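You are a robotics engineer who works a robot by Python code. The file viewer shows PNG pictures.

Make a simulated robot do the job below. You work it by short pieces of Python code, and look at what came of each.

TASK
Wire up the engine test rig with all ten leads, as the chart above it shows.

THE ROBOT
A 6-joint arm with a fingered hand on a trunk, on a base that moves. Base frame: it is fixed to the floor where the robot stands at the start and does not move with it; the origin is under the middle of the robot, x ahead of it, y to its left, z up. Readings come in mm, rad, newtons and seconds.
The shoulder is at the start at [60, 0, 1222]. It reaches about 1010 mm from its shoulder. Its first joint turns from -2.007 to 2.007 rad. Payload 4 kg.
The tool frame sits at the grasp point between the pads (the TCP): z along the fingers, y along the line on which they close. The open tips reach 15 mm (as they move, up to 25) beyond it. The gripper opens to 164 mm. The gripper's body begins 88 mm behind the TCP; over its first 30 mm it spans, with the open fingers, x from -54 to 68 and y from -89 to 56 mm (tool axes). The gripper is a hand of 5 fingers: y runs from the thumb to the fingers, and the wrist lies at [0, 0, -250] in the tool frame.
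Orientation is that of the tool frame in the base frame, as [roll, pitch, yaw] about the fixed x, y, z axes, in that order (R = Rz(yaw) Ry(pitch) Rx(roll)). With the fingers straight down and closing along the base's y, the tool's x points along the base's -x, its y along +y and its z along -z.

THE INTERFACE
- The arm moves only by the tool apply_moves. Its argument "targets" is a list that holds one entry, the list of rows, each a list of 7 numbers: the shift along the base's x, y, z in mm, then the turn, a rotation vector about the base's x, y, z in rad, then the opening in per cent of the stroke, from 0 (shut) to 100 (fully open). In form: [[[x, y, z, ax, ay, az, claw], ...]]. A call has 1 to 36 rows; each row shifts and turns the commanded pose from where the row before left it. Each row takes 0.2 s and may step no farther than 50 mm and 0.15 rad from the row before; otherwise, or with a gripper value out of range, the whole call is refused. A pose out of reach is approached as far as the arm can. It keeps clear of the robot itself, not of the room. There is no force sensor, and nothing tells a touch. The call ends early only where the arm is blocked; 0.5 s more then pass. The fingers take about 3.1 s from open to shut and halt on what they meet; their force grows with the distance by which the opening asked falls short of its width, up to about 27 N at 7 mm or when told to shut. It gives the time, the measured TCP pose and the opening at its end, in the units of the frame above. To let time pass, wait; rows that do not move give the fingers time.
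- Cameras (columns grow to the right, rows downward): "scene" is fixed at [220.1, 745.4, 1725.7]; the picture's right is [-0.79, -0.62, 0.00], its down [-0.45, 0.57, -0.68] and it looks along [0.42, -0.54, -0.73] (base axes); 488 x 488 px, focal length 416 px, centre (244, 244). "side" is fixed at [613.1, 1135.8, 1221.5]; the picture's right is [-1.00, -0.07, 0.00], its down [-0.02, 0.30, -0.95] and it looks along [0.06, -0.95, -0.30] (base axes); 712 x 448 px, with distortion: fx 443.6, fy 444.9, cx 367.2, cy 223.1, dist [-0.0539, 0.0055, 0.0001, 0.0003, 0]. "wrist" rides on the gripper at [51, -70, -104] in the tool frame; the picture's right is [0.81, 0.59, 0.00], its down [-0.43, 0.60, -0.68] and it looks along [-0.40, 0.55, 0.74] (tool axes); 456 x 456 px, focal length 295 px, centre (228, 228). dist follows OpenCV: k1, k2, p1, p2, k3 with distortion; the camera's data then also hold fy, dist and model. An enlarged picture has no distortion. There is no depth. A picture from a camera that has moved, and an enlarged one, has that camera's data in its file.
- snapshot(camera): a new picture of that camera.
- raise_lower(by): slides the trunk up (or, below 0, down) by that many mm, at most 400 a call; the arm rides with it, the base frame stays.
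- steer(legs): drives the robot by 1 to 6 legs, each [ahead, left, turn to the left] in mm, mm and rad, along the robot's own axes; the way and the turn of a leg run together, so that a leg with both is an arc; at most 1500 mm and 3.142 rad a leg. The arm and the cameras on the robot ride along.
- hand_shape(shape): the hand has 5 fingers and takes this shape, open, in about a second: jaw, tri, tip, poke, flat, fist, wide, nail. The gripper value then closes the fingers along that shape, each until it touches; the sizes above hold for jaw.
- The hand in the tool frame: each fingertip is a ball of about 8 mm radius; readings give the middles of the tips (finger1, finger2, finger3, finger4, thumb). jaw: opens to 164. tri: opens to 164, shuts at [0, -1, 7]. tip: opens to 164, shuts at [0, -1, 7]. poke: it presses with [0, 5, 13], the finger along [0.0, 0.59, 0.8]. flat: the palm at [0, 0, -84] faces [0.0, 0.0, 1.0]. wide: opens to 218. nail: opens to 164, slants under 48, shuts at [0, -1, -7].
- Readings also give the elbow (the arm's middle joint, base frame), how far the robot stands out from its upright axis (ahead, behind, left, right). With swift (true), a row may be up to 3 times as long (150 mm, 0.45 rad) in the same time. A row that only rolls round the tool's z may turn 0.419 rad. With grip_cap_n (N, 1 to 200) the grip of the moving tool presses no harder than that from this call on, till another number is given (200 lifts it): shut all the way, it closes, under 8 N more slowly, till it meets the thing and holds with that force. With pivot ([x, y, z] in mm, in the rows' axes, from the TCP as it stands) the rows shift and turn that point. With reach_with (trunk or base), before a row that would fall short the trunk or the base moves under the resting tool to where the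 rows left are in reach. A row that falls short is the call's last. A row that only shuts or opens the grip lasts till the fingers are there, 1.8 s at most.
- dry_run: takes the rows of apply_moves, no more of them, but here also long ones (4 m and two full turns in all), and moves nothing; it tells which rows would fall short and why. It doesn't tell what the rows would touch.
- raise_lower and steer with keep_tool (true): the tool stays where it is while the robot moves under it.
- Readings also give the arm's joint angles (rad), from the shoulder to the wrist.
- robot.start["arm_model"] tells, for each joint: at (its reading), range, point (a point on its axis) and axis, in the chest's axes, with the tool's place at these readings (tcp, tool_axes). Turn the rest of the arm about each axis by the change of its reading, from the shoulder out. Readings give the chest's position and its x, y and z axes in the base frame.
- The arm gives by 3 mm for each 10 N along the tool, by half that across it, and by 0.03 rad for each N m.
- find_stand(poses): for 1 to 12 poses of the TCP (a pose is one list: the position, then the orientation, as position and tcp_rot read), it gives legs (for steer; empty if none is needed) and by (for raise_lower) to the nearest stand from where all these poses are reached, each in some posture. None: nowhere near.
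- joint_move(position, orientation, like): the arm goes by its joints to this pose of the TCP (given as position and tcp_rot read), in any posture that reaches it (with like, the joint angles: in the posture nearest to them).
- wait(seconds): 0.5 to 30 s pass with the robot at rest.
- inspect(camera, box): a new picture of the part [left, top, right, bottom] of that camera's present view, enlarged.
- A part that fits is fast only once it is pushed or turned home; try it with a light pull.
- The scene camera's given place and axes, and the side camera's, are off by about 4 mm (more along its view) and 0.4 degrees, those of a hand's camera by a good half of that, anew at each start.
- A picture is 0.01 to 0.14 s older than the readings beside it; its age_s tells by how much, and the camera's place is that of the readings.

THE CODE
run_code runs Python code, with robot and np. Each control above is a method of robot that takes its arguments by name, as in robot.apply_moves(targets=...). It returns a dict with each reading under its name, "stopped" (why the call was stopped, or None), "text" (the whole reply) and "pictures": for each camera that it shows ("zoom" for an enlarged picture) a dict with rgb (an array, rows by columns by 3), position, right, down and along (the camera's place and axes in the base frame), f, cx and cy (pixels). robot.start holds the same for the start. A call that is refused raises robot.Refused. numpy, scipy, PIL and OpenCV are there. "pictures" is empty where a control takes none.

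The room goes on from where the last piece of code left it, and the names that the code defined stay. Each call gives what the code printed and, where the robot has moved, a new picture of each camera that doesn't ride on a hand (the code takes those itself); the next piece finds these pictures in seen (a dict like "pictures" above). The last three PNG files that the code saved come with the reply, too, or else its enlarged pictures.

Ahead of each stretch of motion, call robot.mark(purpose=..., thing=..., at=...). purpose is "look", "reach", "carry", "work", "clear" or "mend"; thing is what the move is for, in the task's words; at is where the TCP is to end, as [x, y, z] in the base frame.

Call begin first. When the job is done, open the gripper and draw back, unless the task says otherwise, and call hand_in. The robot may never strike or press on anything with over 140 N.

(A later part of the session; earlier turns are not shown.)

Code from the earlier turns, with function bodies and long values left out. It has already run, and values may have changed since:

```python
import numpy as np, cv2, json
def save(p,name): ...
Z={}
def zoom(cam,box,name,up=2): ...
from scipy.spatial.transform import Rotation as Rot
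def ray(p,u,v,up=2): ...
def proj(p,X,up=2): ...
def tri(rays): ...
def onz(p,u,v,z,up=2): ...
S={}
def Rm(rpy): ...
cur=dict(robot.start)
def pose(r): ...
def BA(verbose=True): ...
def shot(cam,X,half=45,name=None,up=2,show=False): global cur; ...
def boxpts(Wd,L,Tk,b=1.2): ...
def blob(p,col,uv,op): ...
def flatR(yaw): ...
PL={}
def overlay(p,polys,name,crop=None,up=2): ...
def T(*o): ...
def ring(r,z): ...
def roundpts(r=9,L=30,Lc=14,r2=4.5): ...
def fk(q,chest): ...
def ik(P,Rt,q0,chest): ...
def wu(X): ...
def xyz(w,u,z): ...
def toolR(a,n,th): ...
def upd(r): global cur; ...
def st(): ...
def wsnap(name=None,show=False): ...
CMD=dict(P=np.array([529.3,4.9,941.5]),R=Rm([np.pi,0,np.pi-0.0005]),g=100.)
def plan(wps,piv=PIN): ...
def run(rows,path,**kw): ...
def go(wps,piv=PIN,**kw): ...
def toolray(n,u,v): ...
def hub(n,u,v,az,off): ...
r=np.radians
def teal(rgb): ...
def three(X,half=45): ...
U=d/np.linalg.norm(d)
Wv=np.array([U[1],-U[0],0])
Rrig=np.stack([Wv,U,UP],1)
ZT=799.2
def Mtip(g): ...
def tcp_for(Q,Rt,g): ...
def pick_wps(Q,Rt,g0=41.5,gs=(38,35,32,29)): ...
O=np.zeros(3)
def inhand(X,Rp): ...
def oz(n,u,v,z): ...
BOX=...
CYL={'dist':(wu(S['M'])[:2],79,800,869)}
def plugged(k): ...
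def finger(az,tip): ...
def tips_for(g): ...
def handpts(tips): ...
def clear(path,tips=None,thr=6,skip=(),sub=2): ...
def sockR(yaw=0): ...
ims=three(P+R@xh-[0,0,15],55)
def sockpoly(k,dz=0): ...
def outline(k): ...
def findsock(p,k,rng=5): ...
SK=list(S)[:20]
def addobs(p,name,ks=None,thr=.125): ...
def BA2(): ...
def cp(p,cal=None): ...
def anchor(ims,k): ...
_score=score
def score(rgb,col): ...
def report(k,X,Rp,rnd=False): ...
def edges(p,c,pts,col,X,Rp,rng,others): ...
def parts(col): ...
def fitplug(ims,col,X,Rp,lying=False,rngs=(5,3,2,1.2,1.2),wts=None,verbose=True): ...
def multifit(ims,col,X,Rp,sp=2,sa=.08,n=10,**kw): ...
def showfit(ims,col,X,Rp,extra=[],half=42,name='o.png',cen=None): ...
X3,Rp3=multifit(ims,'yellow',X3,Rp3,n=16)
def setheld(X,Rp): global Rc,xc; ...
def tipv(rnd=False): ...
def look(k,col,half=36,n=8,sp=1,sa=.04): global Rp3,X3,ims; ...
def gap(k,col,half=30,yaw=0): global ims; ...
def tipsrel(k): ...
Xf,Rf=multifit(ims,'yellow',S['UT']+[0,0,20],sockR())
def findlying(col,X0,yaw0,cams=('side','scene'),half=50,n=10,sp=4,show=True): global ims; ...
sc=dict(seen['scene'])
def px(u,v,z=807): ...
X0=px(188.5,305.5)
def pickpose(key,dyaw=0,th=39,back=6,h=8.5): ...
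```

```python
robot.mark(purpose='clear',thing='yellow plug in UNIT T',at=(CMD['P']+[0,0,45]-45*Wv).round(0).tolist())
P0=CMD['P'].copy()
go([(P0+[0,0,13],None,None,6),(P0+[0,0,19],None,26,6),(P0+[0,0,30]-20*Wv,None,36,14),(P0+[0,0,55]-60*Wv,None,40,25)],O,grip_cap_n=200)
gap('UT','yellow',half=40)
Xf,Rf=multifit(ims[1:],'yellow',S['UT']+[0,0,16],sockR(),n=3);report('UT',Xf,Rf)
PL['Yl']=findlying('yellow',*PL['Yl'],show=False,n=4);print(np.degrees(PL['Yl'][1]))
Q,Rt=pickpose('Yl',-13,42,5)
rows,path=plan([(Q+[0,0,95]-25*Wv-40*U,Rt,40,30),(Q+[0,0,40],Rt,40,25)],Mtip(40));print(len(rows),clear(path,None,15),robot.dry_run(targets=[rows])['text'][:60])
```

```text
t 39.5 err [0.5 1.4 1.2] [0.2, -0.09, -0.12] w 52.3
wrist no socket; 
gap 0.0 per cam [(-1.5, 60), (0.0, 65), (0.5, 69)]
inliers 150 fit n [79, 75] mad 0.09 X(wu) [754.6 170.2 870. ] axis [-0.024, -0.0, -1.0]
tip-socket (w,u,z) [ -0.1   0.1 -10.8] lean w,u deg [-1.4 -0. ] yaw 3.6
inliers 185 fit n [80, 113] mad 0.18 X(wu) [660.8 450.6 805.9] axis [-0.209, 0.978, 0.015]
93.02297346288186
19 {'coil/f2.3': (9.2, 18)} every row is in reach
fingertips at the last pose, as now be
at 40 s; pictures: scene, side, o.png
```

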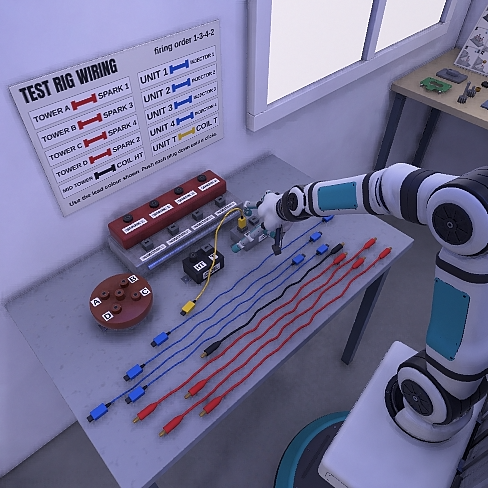

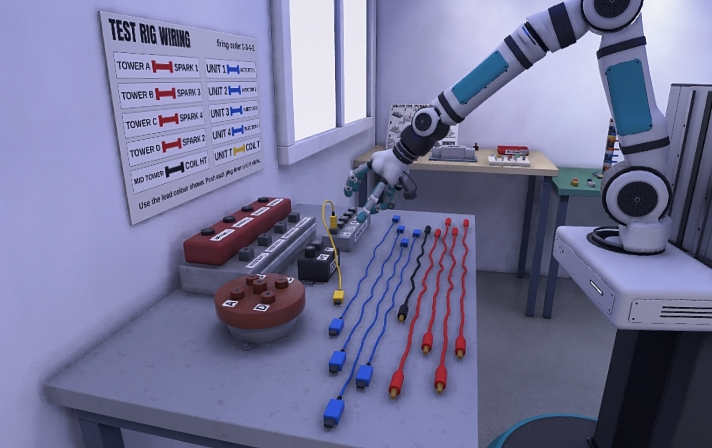

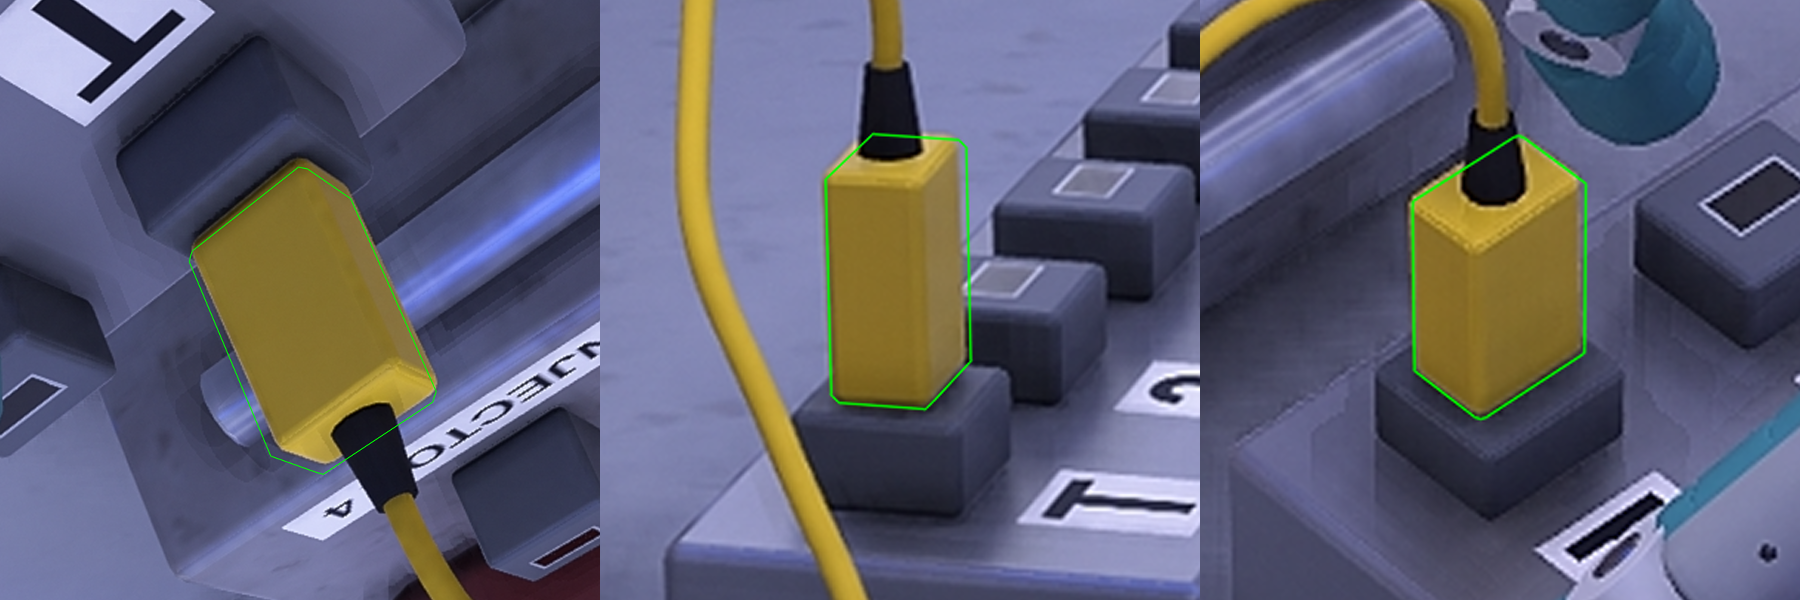

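```python
def carve(cols=('yellow',),lo=(560,-120,812),hi=(1005,700,1020),step=3,cams=None):
    cams=cams or [shot('scene',xyz(780,290,870),430),shot('side',xyz(780,330,880),170)]
    G=np.stack(np.meshgrid(*[np.arange(a,b,step,dtype=np.float32) for a,b in zip(lo,hi)],indexing='ij'),-1).reshape(-1,3)@Rrig.T.astype(np.float32);out={}
    for col in cols:
        X=G
        for p in cams:
            m=score(p['rgb'],col)>(-.04 if col!='red' else .08);uv=proj(cp(p),X,1).astype(int);ok=(uv[:,0]>=0)&(uv[:,1]>=0)&(uv[:,0]<m.shape[1])&(uv[:,1]<m.shape[0]);X=X[ok];uv=uv[ok];X=X[m[uv[:,1],uv[:,0]]]
        out[col]=X
    return out
from scipy.spatial import cKDTree
def cordclear(path,pts,tips=None,thr=5):
    t=cKDTree(pts);out={}
    for i,(P,R,g) in enumerate(path):
        q,rad,nm=handpts(tips_for(g) if tips is None else tips);d,j=t.query(q@R.T+P);d=d-rad
        for k in np.nonzero(d<thr)[0]:
            key=nm[k].split('.')[0]
            if key not in out or d[k]<out[key][0]: out[key]=(round(float(d[k]),1),i,nm[k],wu(pts[j[k]]).round(0).tolist())
    return out
CY=carve()['yellow'];w_=CY@Rrig
for u in range(170,440,30): m=np.abs(w_[:,1]-u)<3;print(w_[m].mean(0).round(0) if m.any() else None,end=' ')
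print();print(cordclear(path,CY,thr=10));print(cordclear([(tcp_for(Q,Rt,40),Rt,40)],CY))
```

```text
[921. 170. 871.] [929. 199. 878.] [920. 230. 880.] [928. 260. 879.] [918. 290. 887.] [906. 319. 892.] [920. 350. 885.] [914. 379. 893.] [899. 409. 904.] 
{'f2': (6.1, 9, 'f2.6', [701.0, 318.0, 929.0])}
{'f3': (4.5, 0, 'f3.7', [650.0, 450.0, 812.0])}
at 40 s; pictures: 163_zoom.png, 164_zoom.png
```

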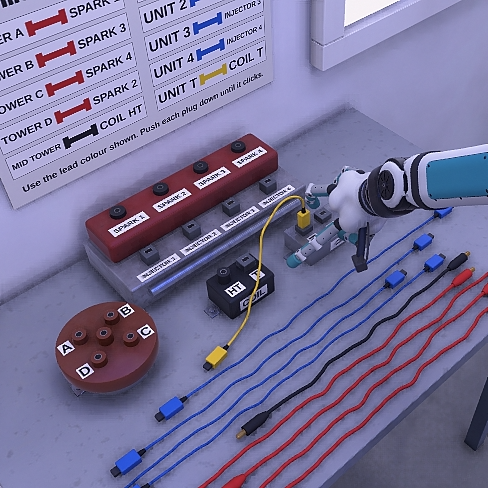

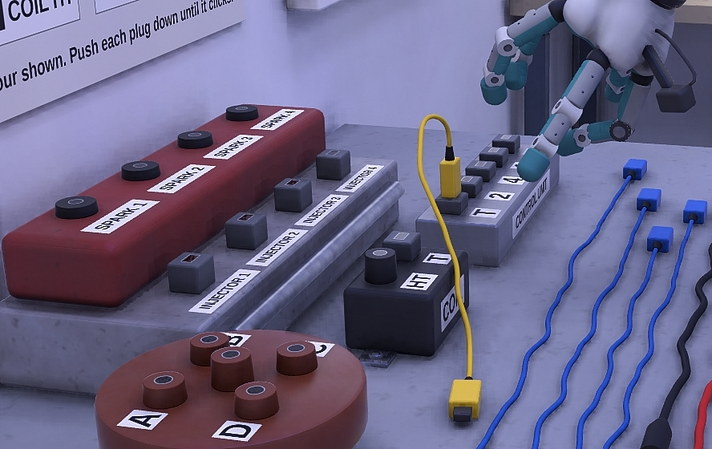

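```python
def score(rgb,col):
    f=rgb.astype(float)+4;r_,g,b=f[...,0],f[...,1],f[...,2]
    if col=='yellow': return np.minimum((r_-b)/(r_+b)-0.12,(g-b)/(g+b)-0.06)
    return _score(rgb,col)
robot.mark(purpose='reach',thing='yellow lead, second plug',at=tcp_for(Q,Rt,28).round(0).tolist())
run(rows,path)
def refine(key,col):
    global ims
    X,yaw=PL[key];ims=three(X,45)
    Xw,Rw=multifit(ims[:1],col,X,flatR(yaw),lying=.3,n=3,sp=2);print('  wrist only',wu(Xw),round(np.degrees(np.arctan2(Rw[1,2],Rw[0,2])),1))
    Xf,Rf=multifit(ims,col,X,flatR(yaw),lying=.3,n=4,sp=2);a=Rf[:,2];PL[key]=(Xf,np.arctan2(a[1],a[0]));print('  moved',(wu(Xf)-wu(X)),round(np.degrees(PL[key][1]),1))
    P,R=pose(cur);showfit(ims,col,Xf,Rf,[(P+R@t,(255,0,0)) for t in np.array(cur['fingertips'])],half=55)
refine('Yl','yellow');st()
```

```text
t 43.9 err [-0.7  1.3  0.1] [-0.08, 0.25, 0.12] w 67.3
inliers 82 fit n [88] mad 0.19 X(wu) [659.7 452.6 805.9] axis [-0.207, 0.978, -0.0]
  wrist only [659.7 452.6 805.9] 92.9
inliers 215 fit n [84, 82, 84] mad 0.2 X(wu) [660.1 452.3 806.5] axis [-0.208, 0.978, 0.022]
  moved [-0.6  1.7  0.7] 93.0
t 43.9 pos [725.8, 354.1, 877.2] rot [-2.306, 0.004, -0.172] w 67.3 
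 tips [[111.7, -36.9, -11.0], [24.0, 33.0, 6.1], [-24.9, 31.9, 6.1], [-112.9, -37.3, -11.2], [0.0, -40.8, 6.7]] 
 q [0.175, 0.597, 0.0, 1.702, 0.976, 1.112, 0.986]
at 44 s; pictures: scene, side, o.png
```

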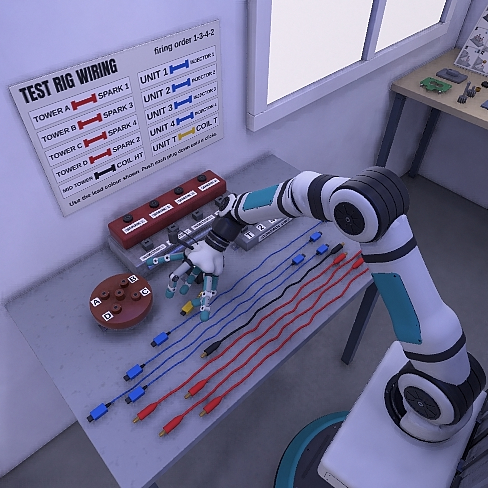

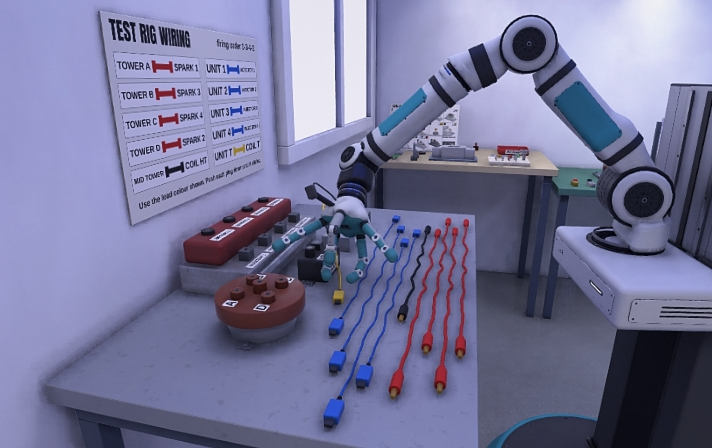

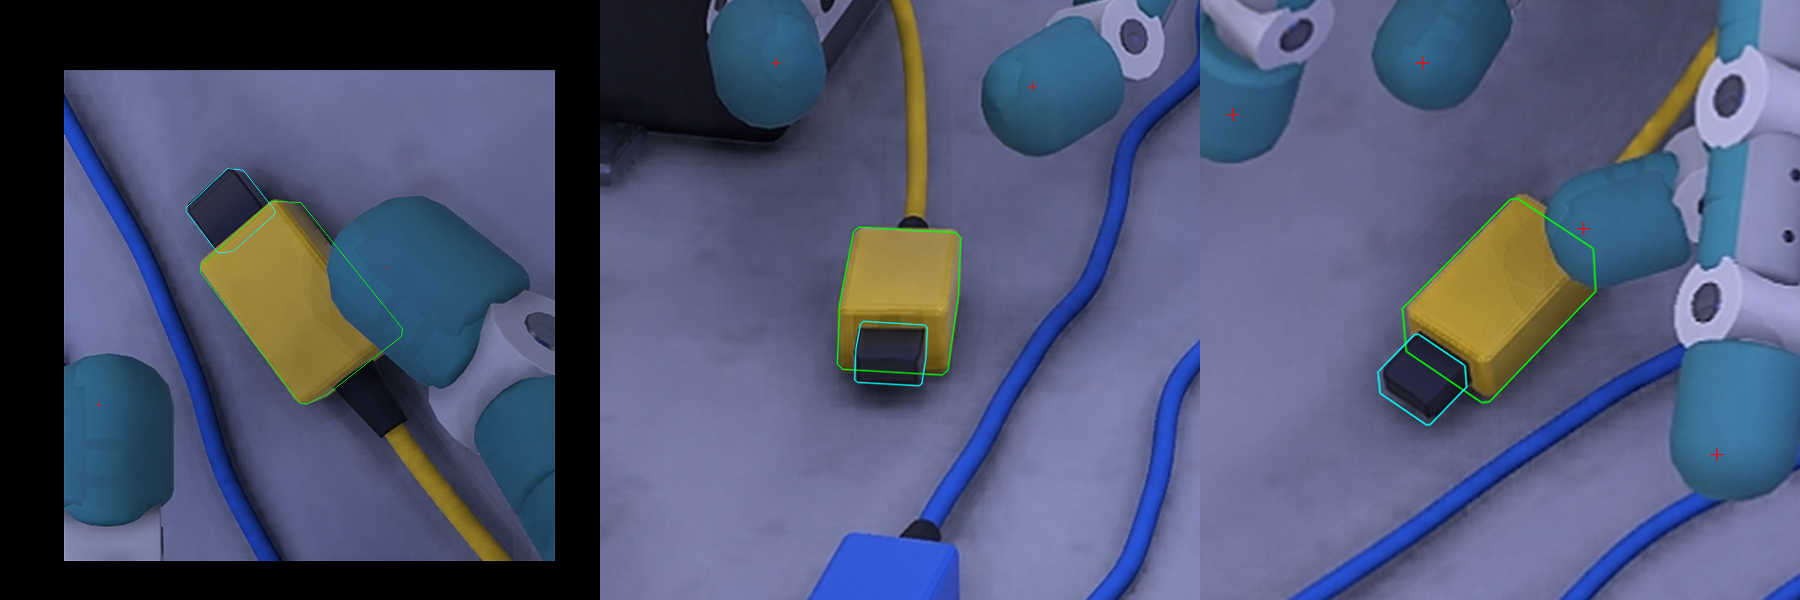

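```python
Q,Rt=pickpose('Yl',-13,42,5,9);Q=Q+1.0*Wv
wps=[(tcp_for(Q+[0,0,16],Rt,35),Rt,35,14),(tcp_for(Q+[0,0,2],Rt,35),Rt,35,7),(tcp_for(Q+[0,0,.5],Rt,32),Rt,32,7),(tcp_for(Q,Rt,29),Rt,29,7),(tcp_for(Q,Rt,28),Rt,26,7),(None,None,12,7)]
go(wps,O);st()
def heldfit(col,xh,Rh,n=10,sp=2.5,sa=.1,half=50):
    global ims,X3,Rp3
    P,R=pose(cur);ims=three(P+R@xh,50)
    X3,Rp3=multifit(ims,col,P+R@xh,R@Rh,n=n,sp=sp,sa=sa);showfit(ims,col,X3,Rp3,[(P+R@t,(255,0,0)) for t in np.array(cur['fingertips'])],half=half);return inhand(X3,Rp3)
def Rh0(th): return toolR(np.array([0,0,1.]),np.array([0,1.,0]),r(th)).T
xh,Rh=heldfit('yellow',np.array([0,12,12.]),Rh0(42))
```

```text
t 47.6 err [ 0.5 -0.4  0.8] [-0.1, 0.13, 0.07] w 16.7
t 47.6 pos [726.7, 348.7, 832.5] rot [-2.306, 0.002, -0.174] w 16.7 
 tips [[99.2, -33.2, 0.2], [11.9, 1.1, 2.3], [-10.8, 9.1, 2.5], [-96.9, -32.4, 2.0], [-0.4, -2.1, -2.6]] 
 q [0.183, 0.677, 0.0, 1.703, 1.009, 1.072, 0.904]
inliers 144 fit n [21, 65, 72] mad 0.16 X(wu) [671.4 464.1 806.4] axis [-0.184, 0.983, 0.016]
in hand [ 8.4 15.5 21.8] theta 43.0 skew -11.5 width axis [0.98, -0.18, 0.11] tips in plug [[3.8, -23.6, -5.1], [-19.8, -18.9, -5.7], [-8.2, -30.0, -4.0]]
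at 48 s; pictures: scene, side, o.png
```

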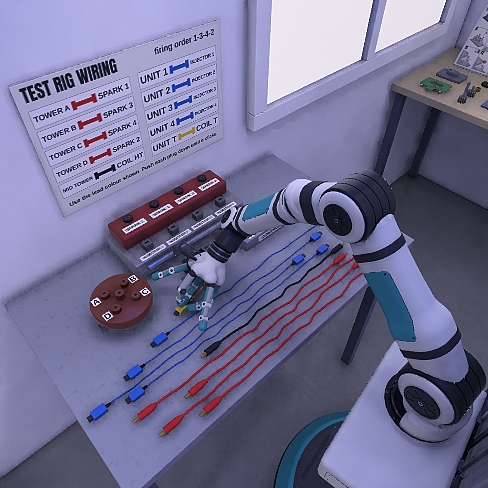

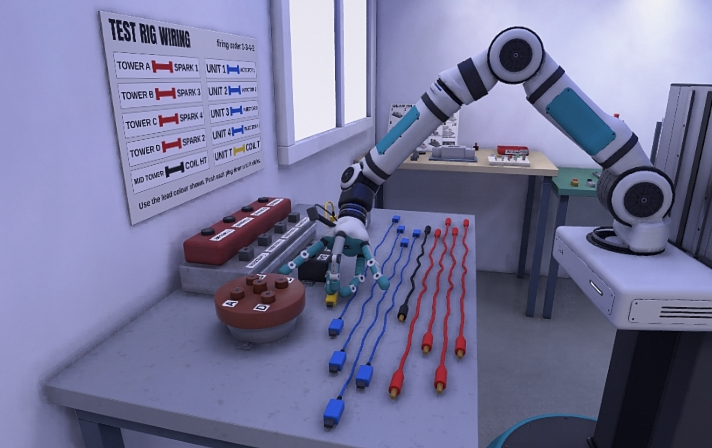

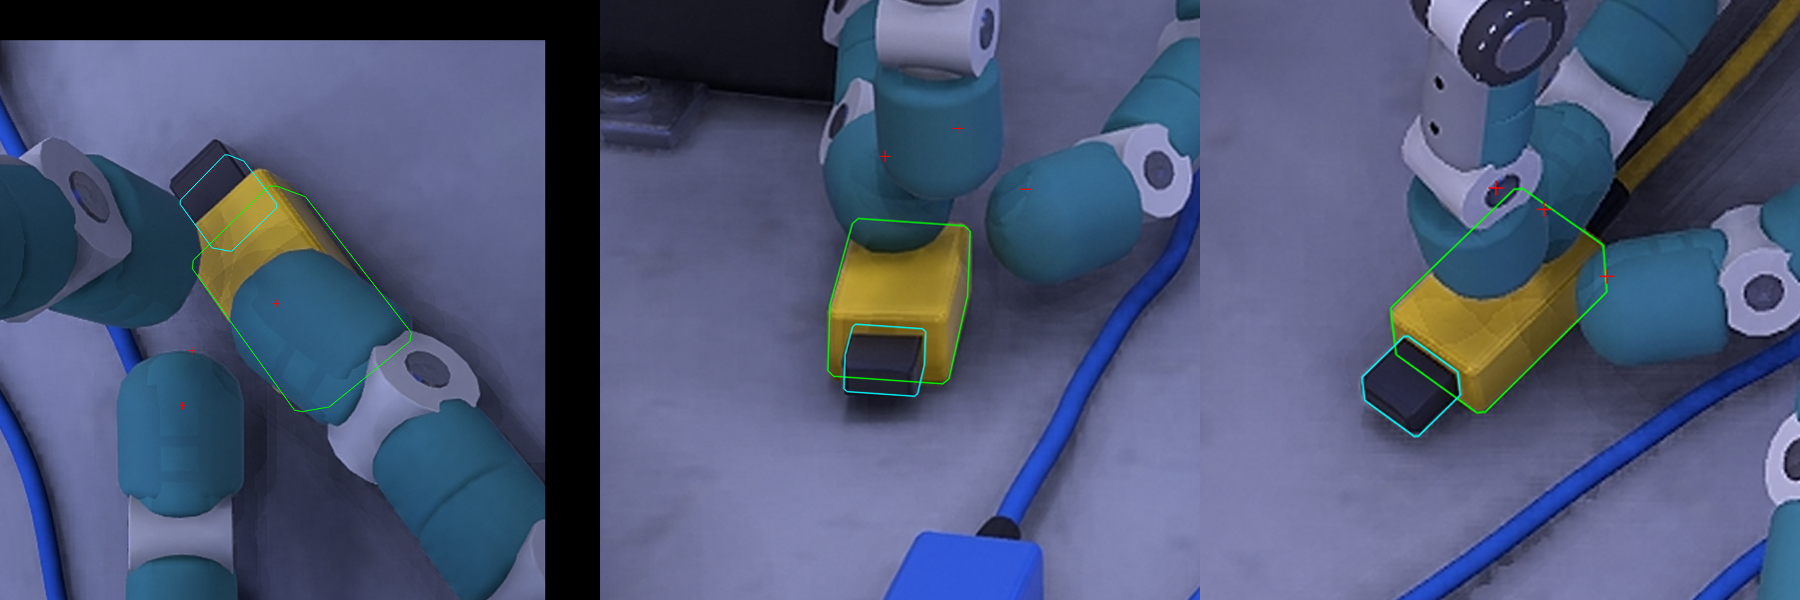

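```python
for k in list(BOX):
    if k in('cover','block','rail','coil','unit','wall'): BOX[k]=tuple(np.array(b,float)+[-2.3,-.7,-.3] for b in BOX[k])
CYL['dist']=(wu(S['M'])[:2],79,800,868.5)
for k in SK:
    s=wu(S[k])
    if k[0] in 'UI' or k=='CT': BOX['s'+k]=(s-[12.5,14.5,22],s+[12.5,14.5,0])
    else: CYL['s'+k]=(s[:2],13,s[2]-22,s[2])
PL['Yl']=(X3,np.arctan2(Rp3[1,2],Rp3[0,2]))
PL['Yl']=findlying('yellow',*PL['Yl'],show=False,n=4);print(np.degrees(PL['Yl'][1]))
for th_ in(39,43):
    for dy in(-6,-10,-14,-18):
        for bk in(2,5):
            Q,Rt=pickpose('Yl',dy,th_,bk)
            print(th_,dy,bk,clear([(tcp_for(Q,Rt,g),Rt,g) for g in(35,28)]+[(tcp_for(Q,Rt,28),Rt,20)],None,8,skip=('table',),sub=1))
shot('side',xyz(680,430,830),70,'d5',show=True);shot('scene',xyz(700,430,830),100,'s5',show=True)
```

```text
inliers 134 fit n [67, 70] mad 0.13 X(wu) [671.6 463.9 806.2] axis [-0.18, 0.984, 0.004]
91.33743601659754
39 -6 2 {'coil/f2.1': (-1.1, 1), 'coil/palm': (4.0, 2), 'dist/f1.7': (-8.0, 0)}
39 -6 5 {'coil/f2.1': (-4.1, 1), 'coil/palm': (3.7, 2), 'dist/f1.7': (-5.0, 0)}
39 -10 2 {'coil/f2.1': (-3.3, 1), 'dist/f1.7': (-0.1, 0), 'coil/palm': (7.9, 2)}
39 -10 5 {'coil/f2.1': (-6.3, 1), 'dist/f1.7': (2.9, 0), 'coil/palm': (7.5, 1)}
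39 -14 2 {'coil/f2.1': (-2.0, 1), 'dist/f1.7': (7.8, 0)}
39 -14 5 {'coil/f2.1': (-3.7, 1)}
39 -18 2 {'coil/f2.1': (1.9, 0)}
39 -18 5 {'coil/f2.1': (0.6, 0)}
43 -6 2 {'coil/f2.1': (2.0, 1), 'dist/f1.7': (-11.3, 0)}
43 -6 5 {'coil/f2.1': (-0.9, 1), 'dist/f1.7': (-9.1, 0)}
43 -10 2 {'coil/f2.1': (-0.1, 1), 'dist/f1.7': (-4.2, 0)}
43 -10 5 {'coil/f2.1': (-3.0, 1), 'dist/f1.7': (-1.2, 0)}
43 -14 2 {'coil/f2.1': (0.1, 1), 'dist/f1.7': (3.8, 0)}
43 -14 5 {'coil/f2.1': (-2.2, 1), 'dist/f1.7': (6.8, 0)}
43 -18 2 {'coil/f2.1': (3.0, 1)}
43 -18 5 {'coil/f2.1': (1.5, 1)}
at 48 s; pictures: d5.png, s5.png
```

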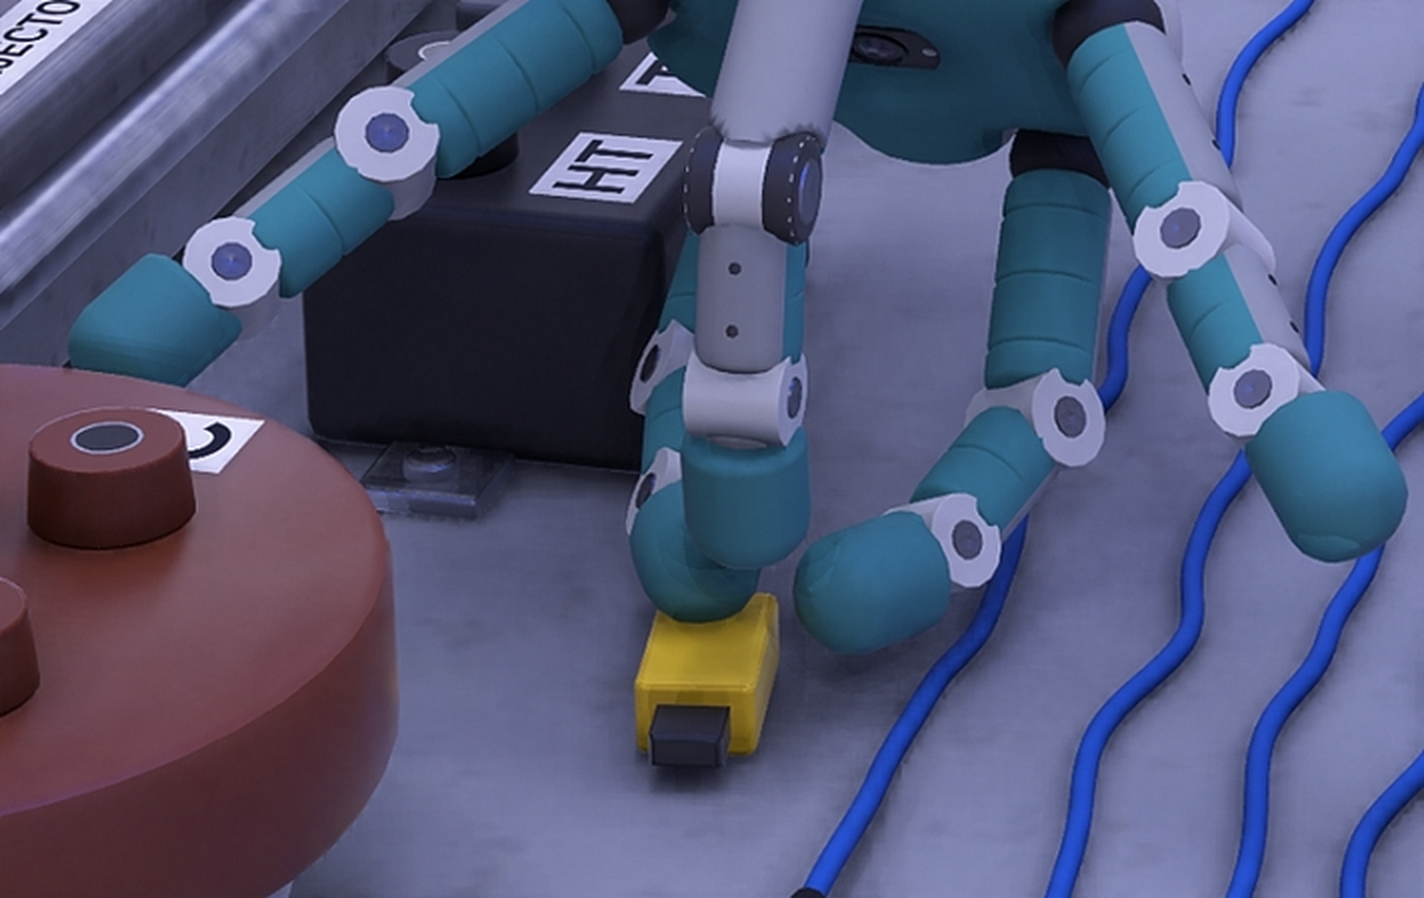

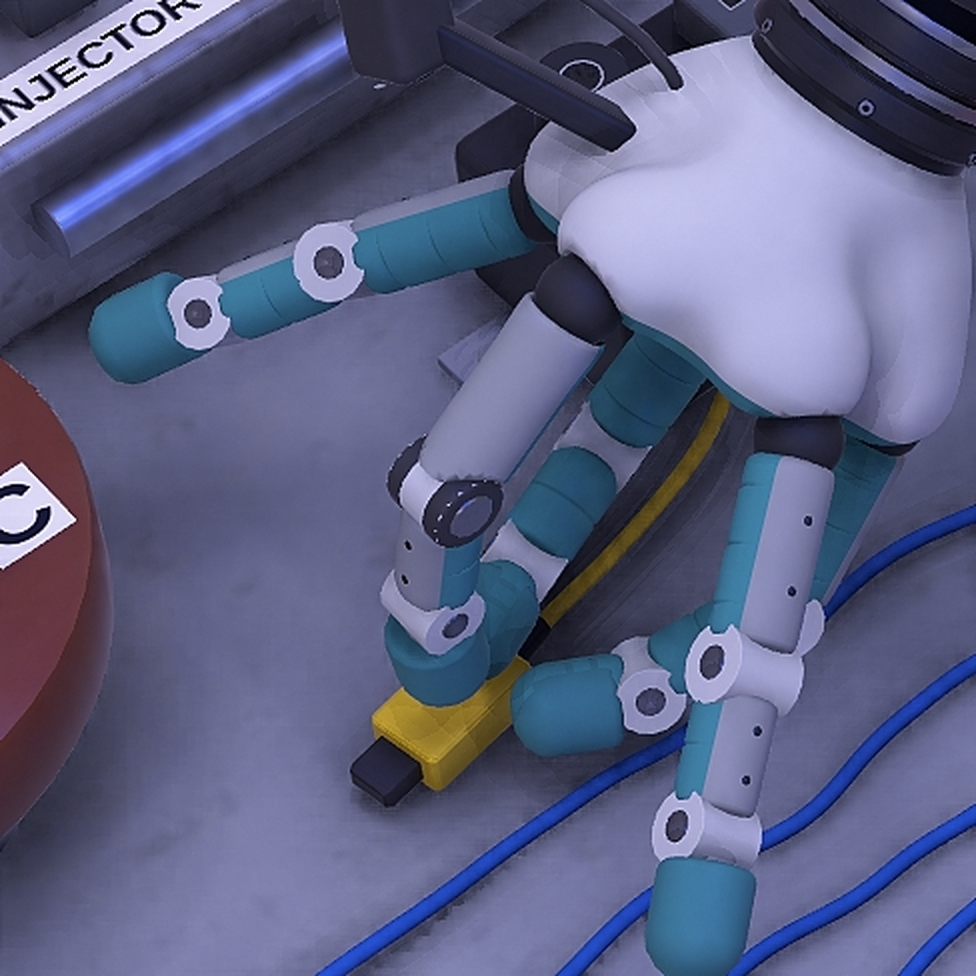

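```python
robot.mark(purpose='mend',thing='yellow lead, second plug',at=tcp_for(Q,Rt,28).round(0).tolist())
Rt=CMD['R'];X,yaw=PL['Yl'];Q=X-flatR(yaw)[:,2]*6;Q[2]=ZT+8.5
wps=[(tcp_for(Q+[0,0,19]-5*Wv,Rt,24),Rt,24,14),(tcp_for(Q+[0,0,15],Rt,36),Rt,36,7),(tcp_for(Q+[0,0,5]-1*Wv,Rt,36),Rt,36,5),(tcp_for(Q+[0,0,1.5]-8*Wv,Rt,33),Rt,33,3),(tcp_for(Q-8*Wv,Rt,30),Rt,30,7)]
rows,path=plan(wps,O);print(clear(path,None,3,skip=('table',)))
run(rows,path,grip_cap_n=8);st()
xh,Rh=heldfit('yellow',np.array([0,22,12.]),Rh0(42))
```

```text
{'coil/f2.1': (1.4, 7.5)}
t 50.4 err [0.4 0.2 1.5] [-0.08, 0.25, 0.07] w 52.2
t 50.4 pos [730.9, 360.3, 833.7] rot [-2.306, 0.004, -0.174] w 52.2 
 tips [[112.5, -37.5, -11.1], [19.8, 26.7, 6.2], [-18.7, 25.3, 6.2], [-112.5, -36.8, -11.5], [-0.5, -32.7, 5.7]] 
 q [0.162, 0.679, 0.0, 1.695, 1.016, 1.061, 0.922]
inliers 181 fit n [85, 58, 46] mad 0.22 X(wu) [664.6 465.8 807.6] axis [-0.104, 0.994, -0.016]
in hand [-0.6 22.6 14. ] theta 41.2 skew -6.9 width axis [0.99, -0.08, 0.09] tips in plug [[19.2, -1.9, -10.9], [-18.9, -3.2, -5.4], [4.0, -47.0, 30.0]]
at 51 s; pictures: scene, side, o.png
```

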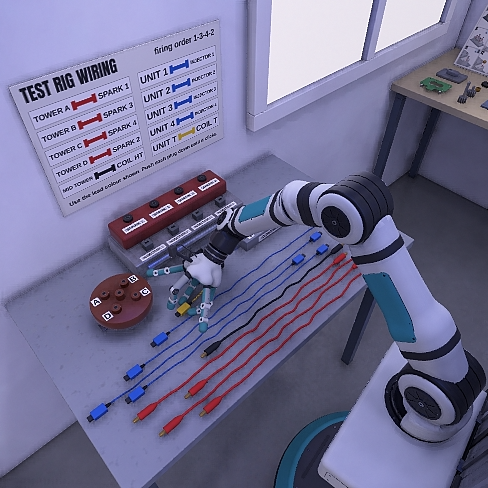

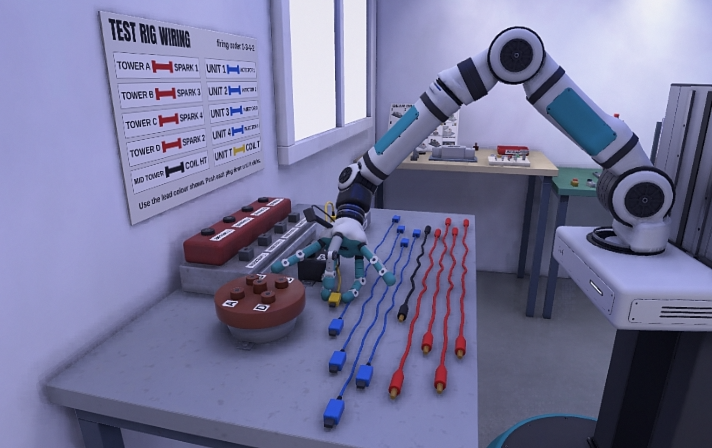

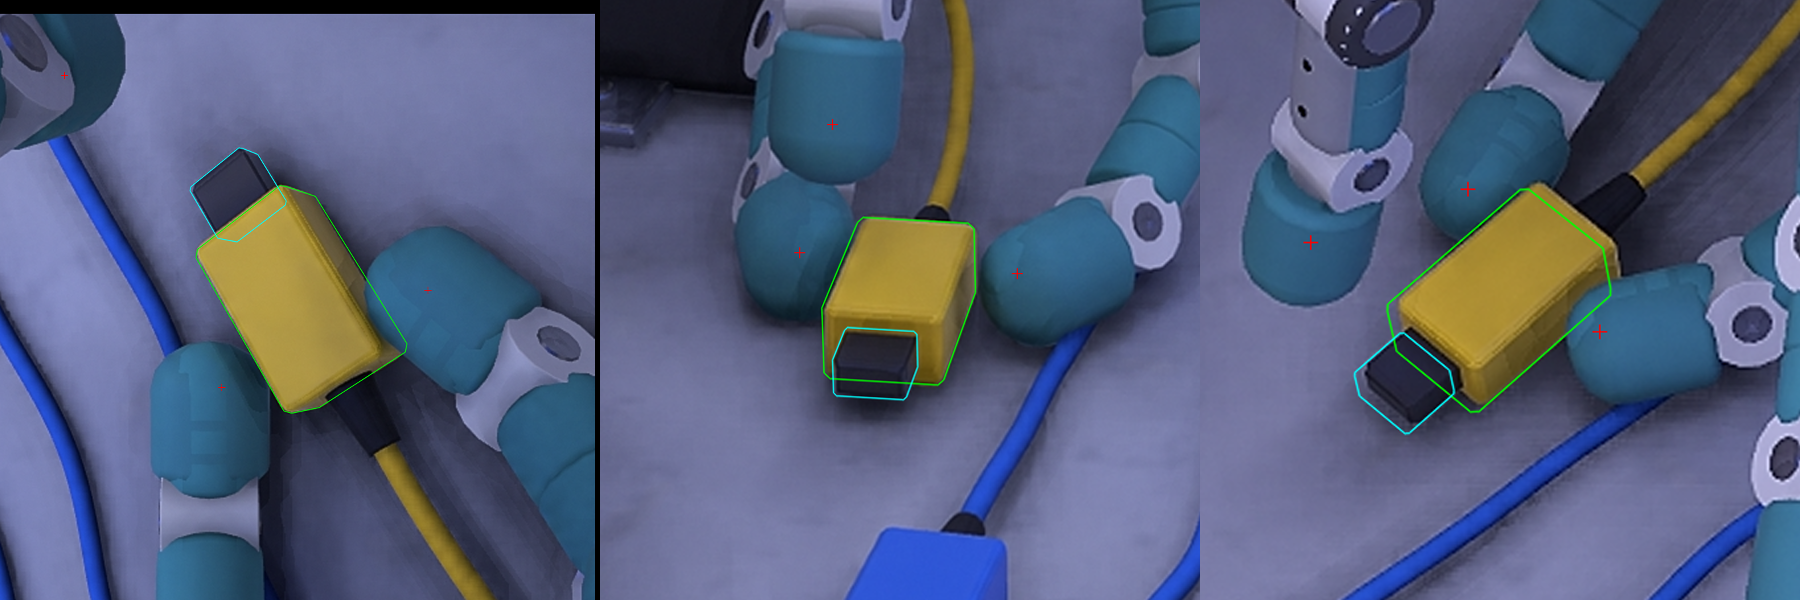

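```python
go([(tcp_for(Q-8*Wv+1.5*U,Rt,28),Rt,27,7),(None,None,22,7)],O,grip_cap_n=8);st()
xh,Rh=heldfit('yellow',xh-[0,3,0],Rh)
```

```text
t 51.9 err [-0.   0.6  1.3] [-0.1, 0.13, 0.07] w 36.0
t 51.9 pos [730.5, 361.3, 832.5] rot [-2.306, 0.002, -0.174] w 36.0 
 tips [[105.6, -35.1, -4.6], [16.0, 18.6, 5.0], [-16.2, 18.5, 5.6], [-106.3, -34.6, -4.6], [0.2, -17.8, 3.6]] 
 q [0.161, 0.682, 0.0, 1.696, 1.019, 1.059, 0.916]
inliers 127 fit n [72, 27, 71] mad 0.21 X(wu) [662.3 468.6 808.6] axis [-0.1, 0.995, 0.009]
in hand [-2.3 19.7 13.9] theta 42.6 skew -6.7 width axis [0.98, 0.02, 0.18] tips in plug [[16.5, -9.1, -7.9], [-15.1, -4.5, -3.6], [-0.1, -34.9, 17.4]]
at 52 s; pictures: scene, side, o.png
```

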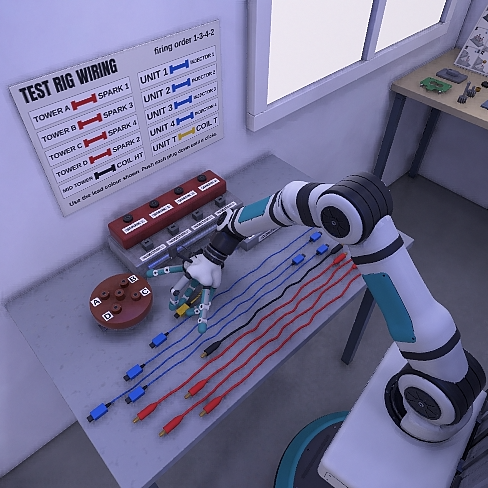

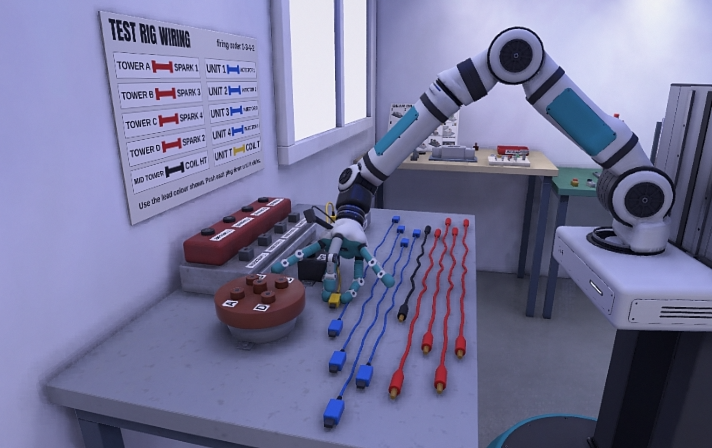

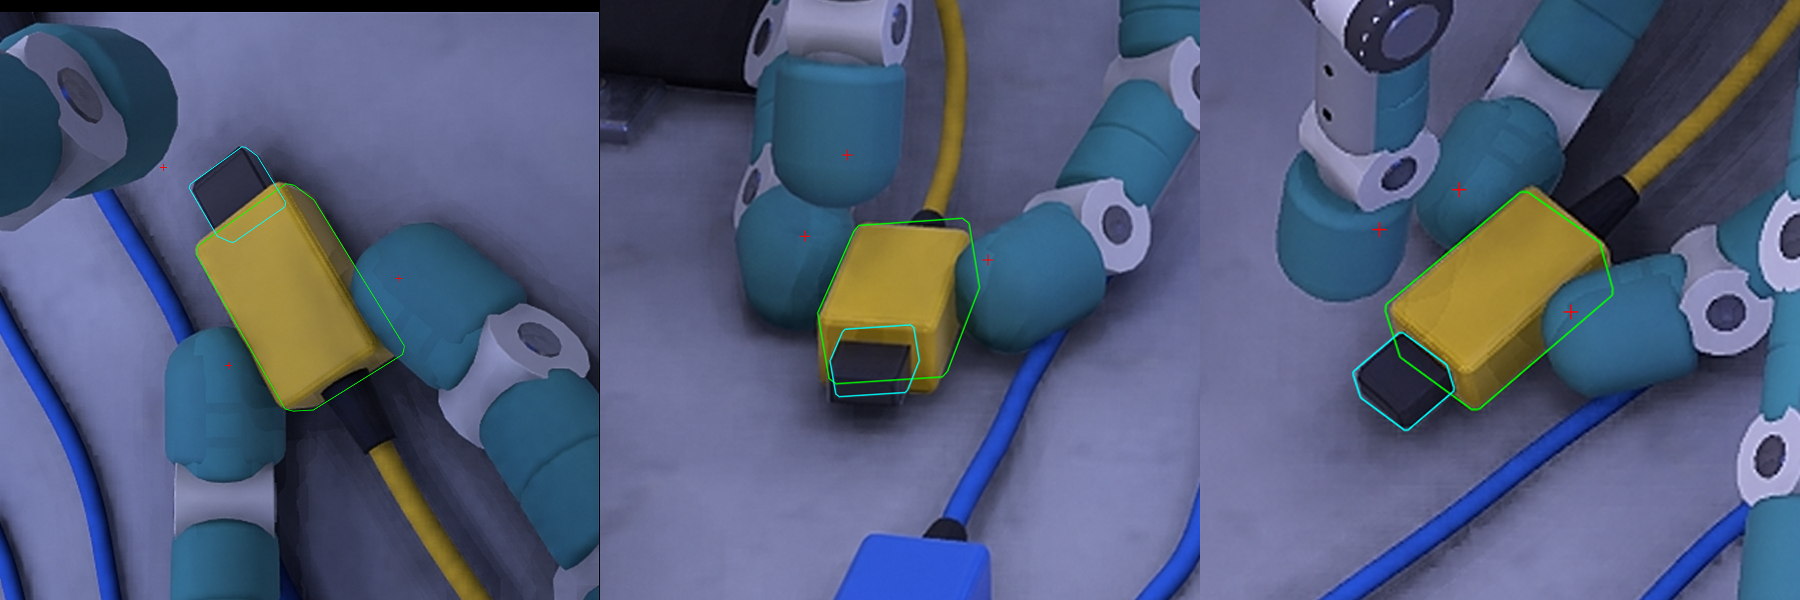

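```python
rr=robot.dry_run(targets=[[[0,0,0,0,0,0,22]]]);print({k:v for k,v in rr.items() if k not in('pictures',)})
print([(pose(cur)[0]+pose(cur)[1]@t).round(0).tolist() for t in np.array(cur['fingertips'])])
```

```text
{'stopped': None, 'text': 'every row is in reach\nfingertips at the last pose, as now bent (base frame): [[844.0, 357.0, 866.0], [745.0, 348.0, 810.0], [712.0, 355.0, 812.0], [623.0, 398.0, 867.0], [734.0, 382.0, 848.0]]', 'every row is in reach': '', 'fingertips at the last pose, as now bent (base frame)': [[844.0, 357.0, 866.0], [745.0, 348.0, 810.0], [712.0, 355.0, 812.0], [623.0, 398.0, 867.0], [734.0, 382.0, 848.0]]}
[[838.0, 363.0, 861.0], [745.0, 350.0, 815.0], [713.0, 356.0, 815.0], [629.0, 399.0, 861.0], [733.0, 376.0, 843.0]]
at 52 s; pictures: scene, side
```

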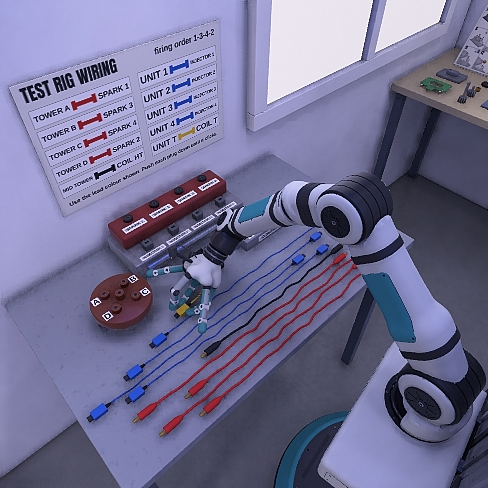

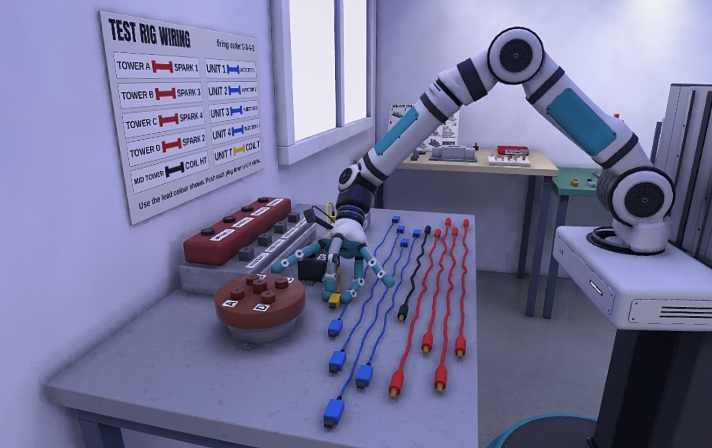

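```python
def tipsnow():
    rr=robot.dry_run(targets=[[[0,0,0,0,0,0,CMD['g']]]]);t=np.array(rr['fingertips at the last pose, as now bent (base frame)']);P,R=pose(cur);return (t-P)@R
P0=CMD['P'].copy()
robot.mark(purpose='carry',thing='yellow lead plug to COIL T',at=(S['CT']+[0,0,20]).round(0).tolist())
go([(None,None,19,7),(P0+[0,0,4],None,19,2),(P0+[0,0,22]-4*Wv,None,19,6)],O,grip_cap_n=8);st()
xh,Rh=heldfit('yellow',np.array([-1,21,13.]),Rh0(42));print(tipsnow().round(0).tolist())
```

```text
t 54.7 err [-1.3  2.2  1.3] [-0.1, 0.13, 0.07] w 32.8
t 54.7 pos [725.3, 363.5, 854.5] rot [-2.306, 0.002, -0.174] w 32.8 
 tips [[107.9, -34.7, -6.2], [16.0, 20.9, 7.0], [-16.0, 19.0, 6.1], [-107.4, -35.5, -6.8], [0.0, -23.9, 5.9]] 
 q [0.161, 0.634, 0.0, 1.712, 1.004, 1.077, 0.948]
inliers 135 fit n [58, 57, 47] mad 0.19 X(wu) [659.3 470.1 830.7] axis [-0.128, 0.986, -0.111]
in hand [ 0.1 19.5 14. ] theta 35.7 skew -8.3 width axis [0.98, -0.16, 0.06] tips in plug [[15.0, -1.5, -8.7], [-16.2, -6.6, -3.7], [6.5, -39.5, 18.6]]
[[110.0, -33.0, -9.0], [18.0, 21.0, 6.0], [-15.0, 21.0, 6.0], [-107.0, -35.0, -8.0], [1.0, -23.0, 5.0]]
at 55 s; pictures: scene, side, o.png
```

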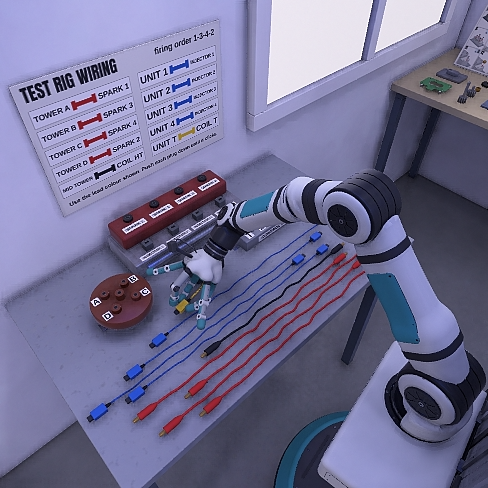

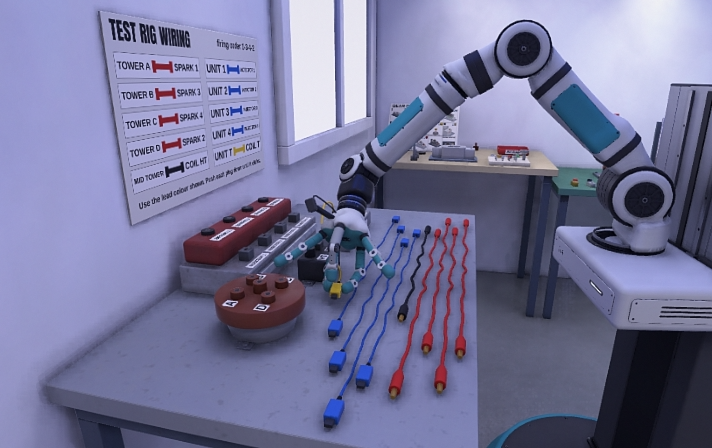

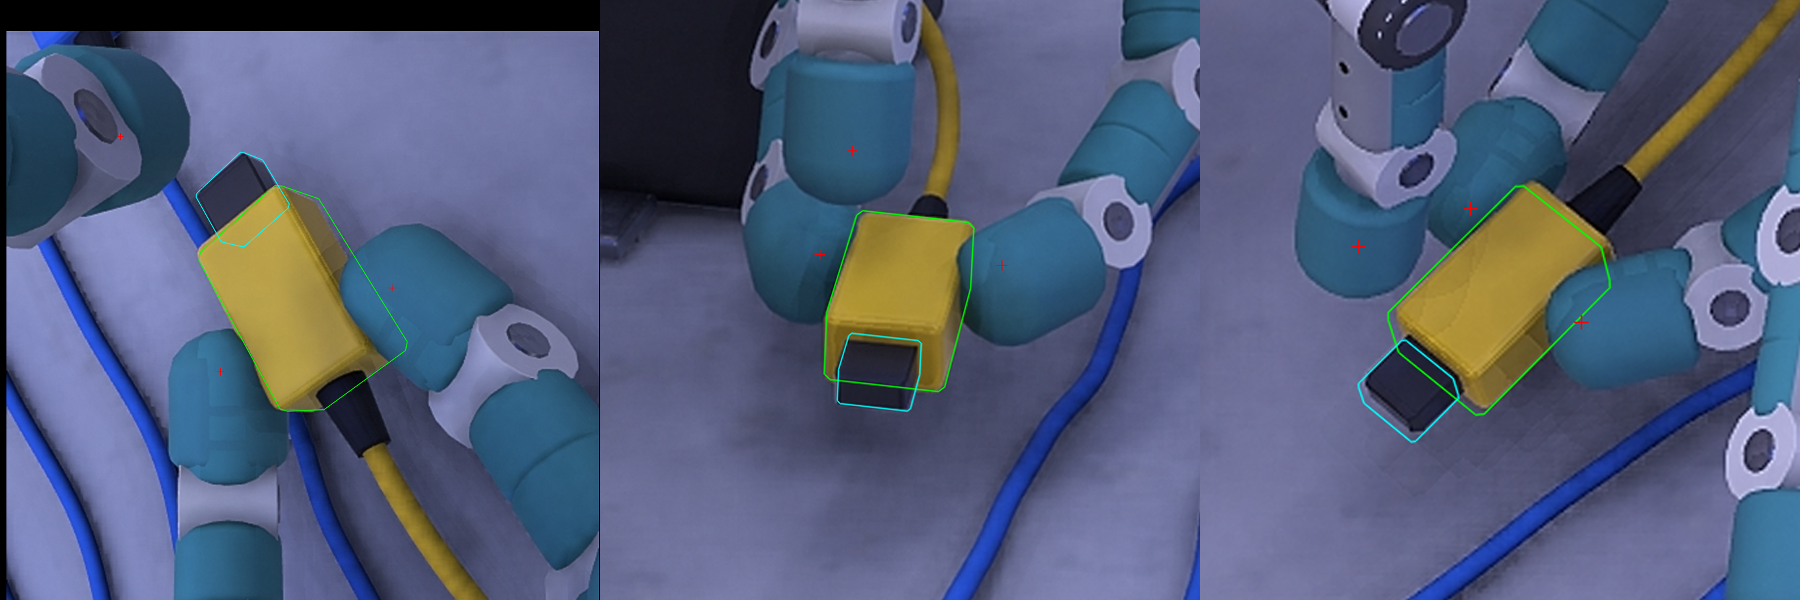

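```python
setheld(X3,Rp3)
def carry_plan(k,yaw=0,rnd=False,via=(),hov=12,v=28):
    Rins=sockR(yaw)@Rc.T;n=np.cos(yaw)*Wv+np.sin(yaw)*U
    wps=list(via)+[(S[k]+[0,0,hov+22]-18*n,Rins,None,v),(S[k]+[0,0,hov],Rins,None,12)]
    rows,path=plan(wps,tipv(rnd));t=np.array(cur['fingertips'])
    print(len(rows),'rows; path',clear(path,t,8),'| at catch',clear([(S[k]-[0,0,7]-Rins@tipv(rnd),Rins,0)],t,6))
    d=robot.dry_run(targets=[rows[:36]])['text'];print(d.split('\n')[0] if d.startswith('every') else d);return rows,path
def slerp(R0,R1,f): return Rot.from_rotvec(Rot.from_matrix(R1@R0.T).as_rotvec()*f).as_matrix()@R0
Rins=sockR()@Rc.T;T0=CMD['P']+CMD['R']@tipv()
rows,path=carry_plan('CT',via=[(T0+[0,0,45]-10*U-5*Wv,slerp(CMD['R'],Rins,.1),None,22),(xyz(690,390,910),slerp(CMD['R'],Rins,.55),None,25)])
```

```text
20 rows; path {} | at catch {}
every row is in reach
at 55 s; pictures: scene, side
```

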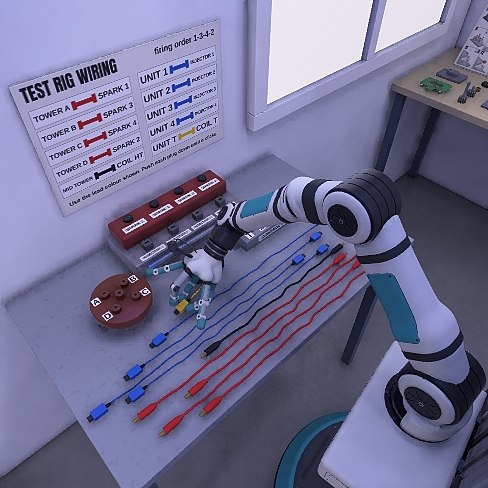

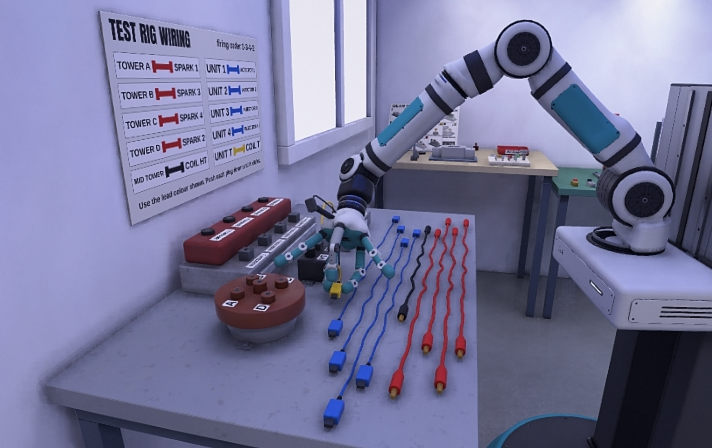

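```python
run(rows,path);st();look('CT','yellow',n=14,sp=2,sa=.12)
```

```text
t 59.2 err [-0.1  0.8  0.7] [0.11, -0.08, -0.3] w 32.4
t 59.2 pos [770.0, 195.5, 907.3] rot [2.52, -0.148, 1.313] w 32.4 
 tips [[107.9, -34.7, -6.2], [14.9, 19.9, 6.8], [-15.1, 18.6, 7.4], [-108.3, -35.9, -7.7], [0.0, -23.9, 5.9]] 
 q [0.136, 0.318, 0.0, 1.953, 0.22, 0.241, -0.03]
wrist [ 0.9 -3.1] 0.12; side no socket; scene no socket; 
inliers 118 fit n [68, 46, 25] mad 0.12 X(wu) [751.6 309.3 905.1] axis [0.008, 0.042, -0.999]
in hand [-2.7 17.  14.4] theta 35.4 skew -6.0 width axis [0.99, -0.16, 0.01] tips in plug [[16.8, 0.1, -9.7], [-12.6, -4.4, -5.3], [9.1, -37.4, 16.3]]
tip-socket (w,u,z) [-0.4  0.8 12.5] lean w,u deg [0.5 2.4] yaw 1.4
at 59 s; pictures: scene, side, o.png
```

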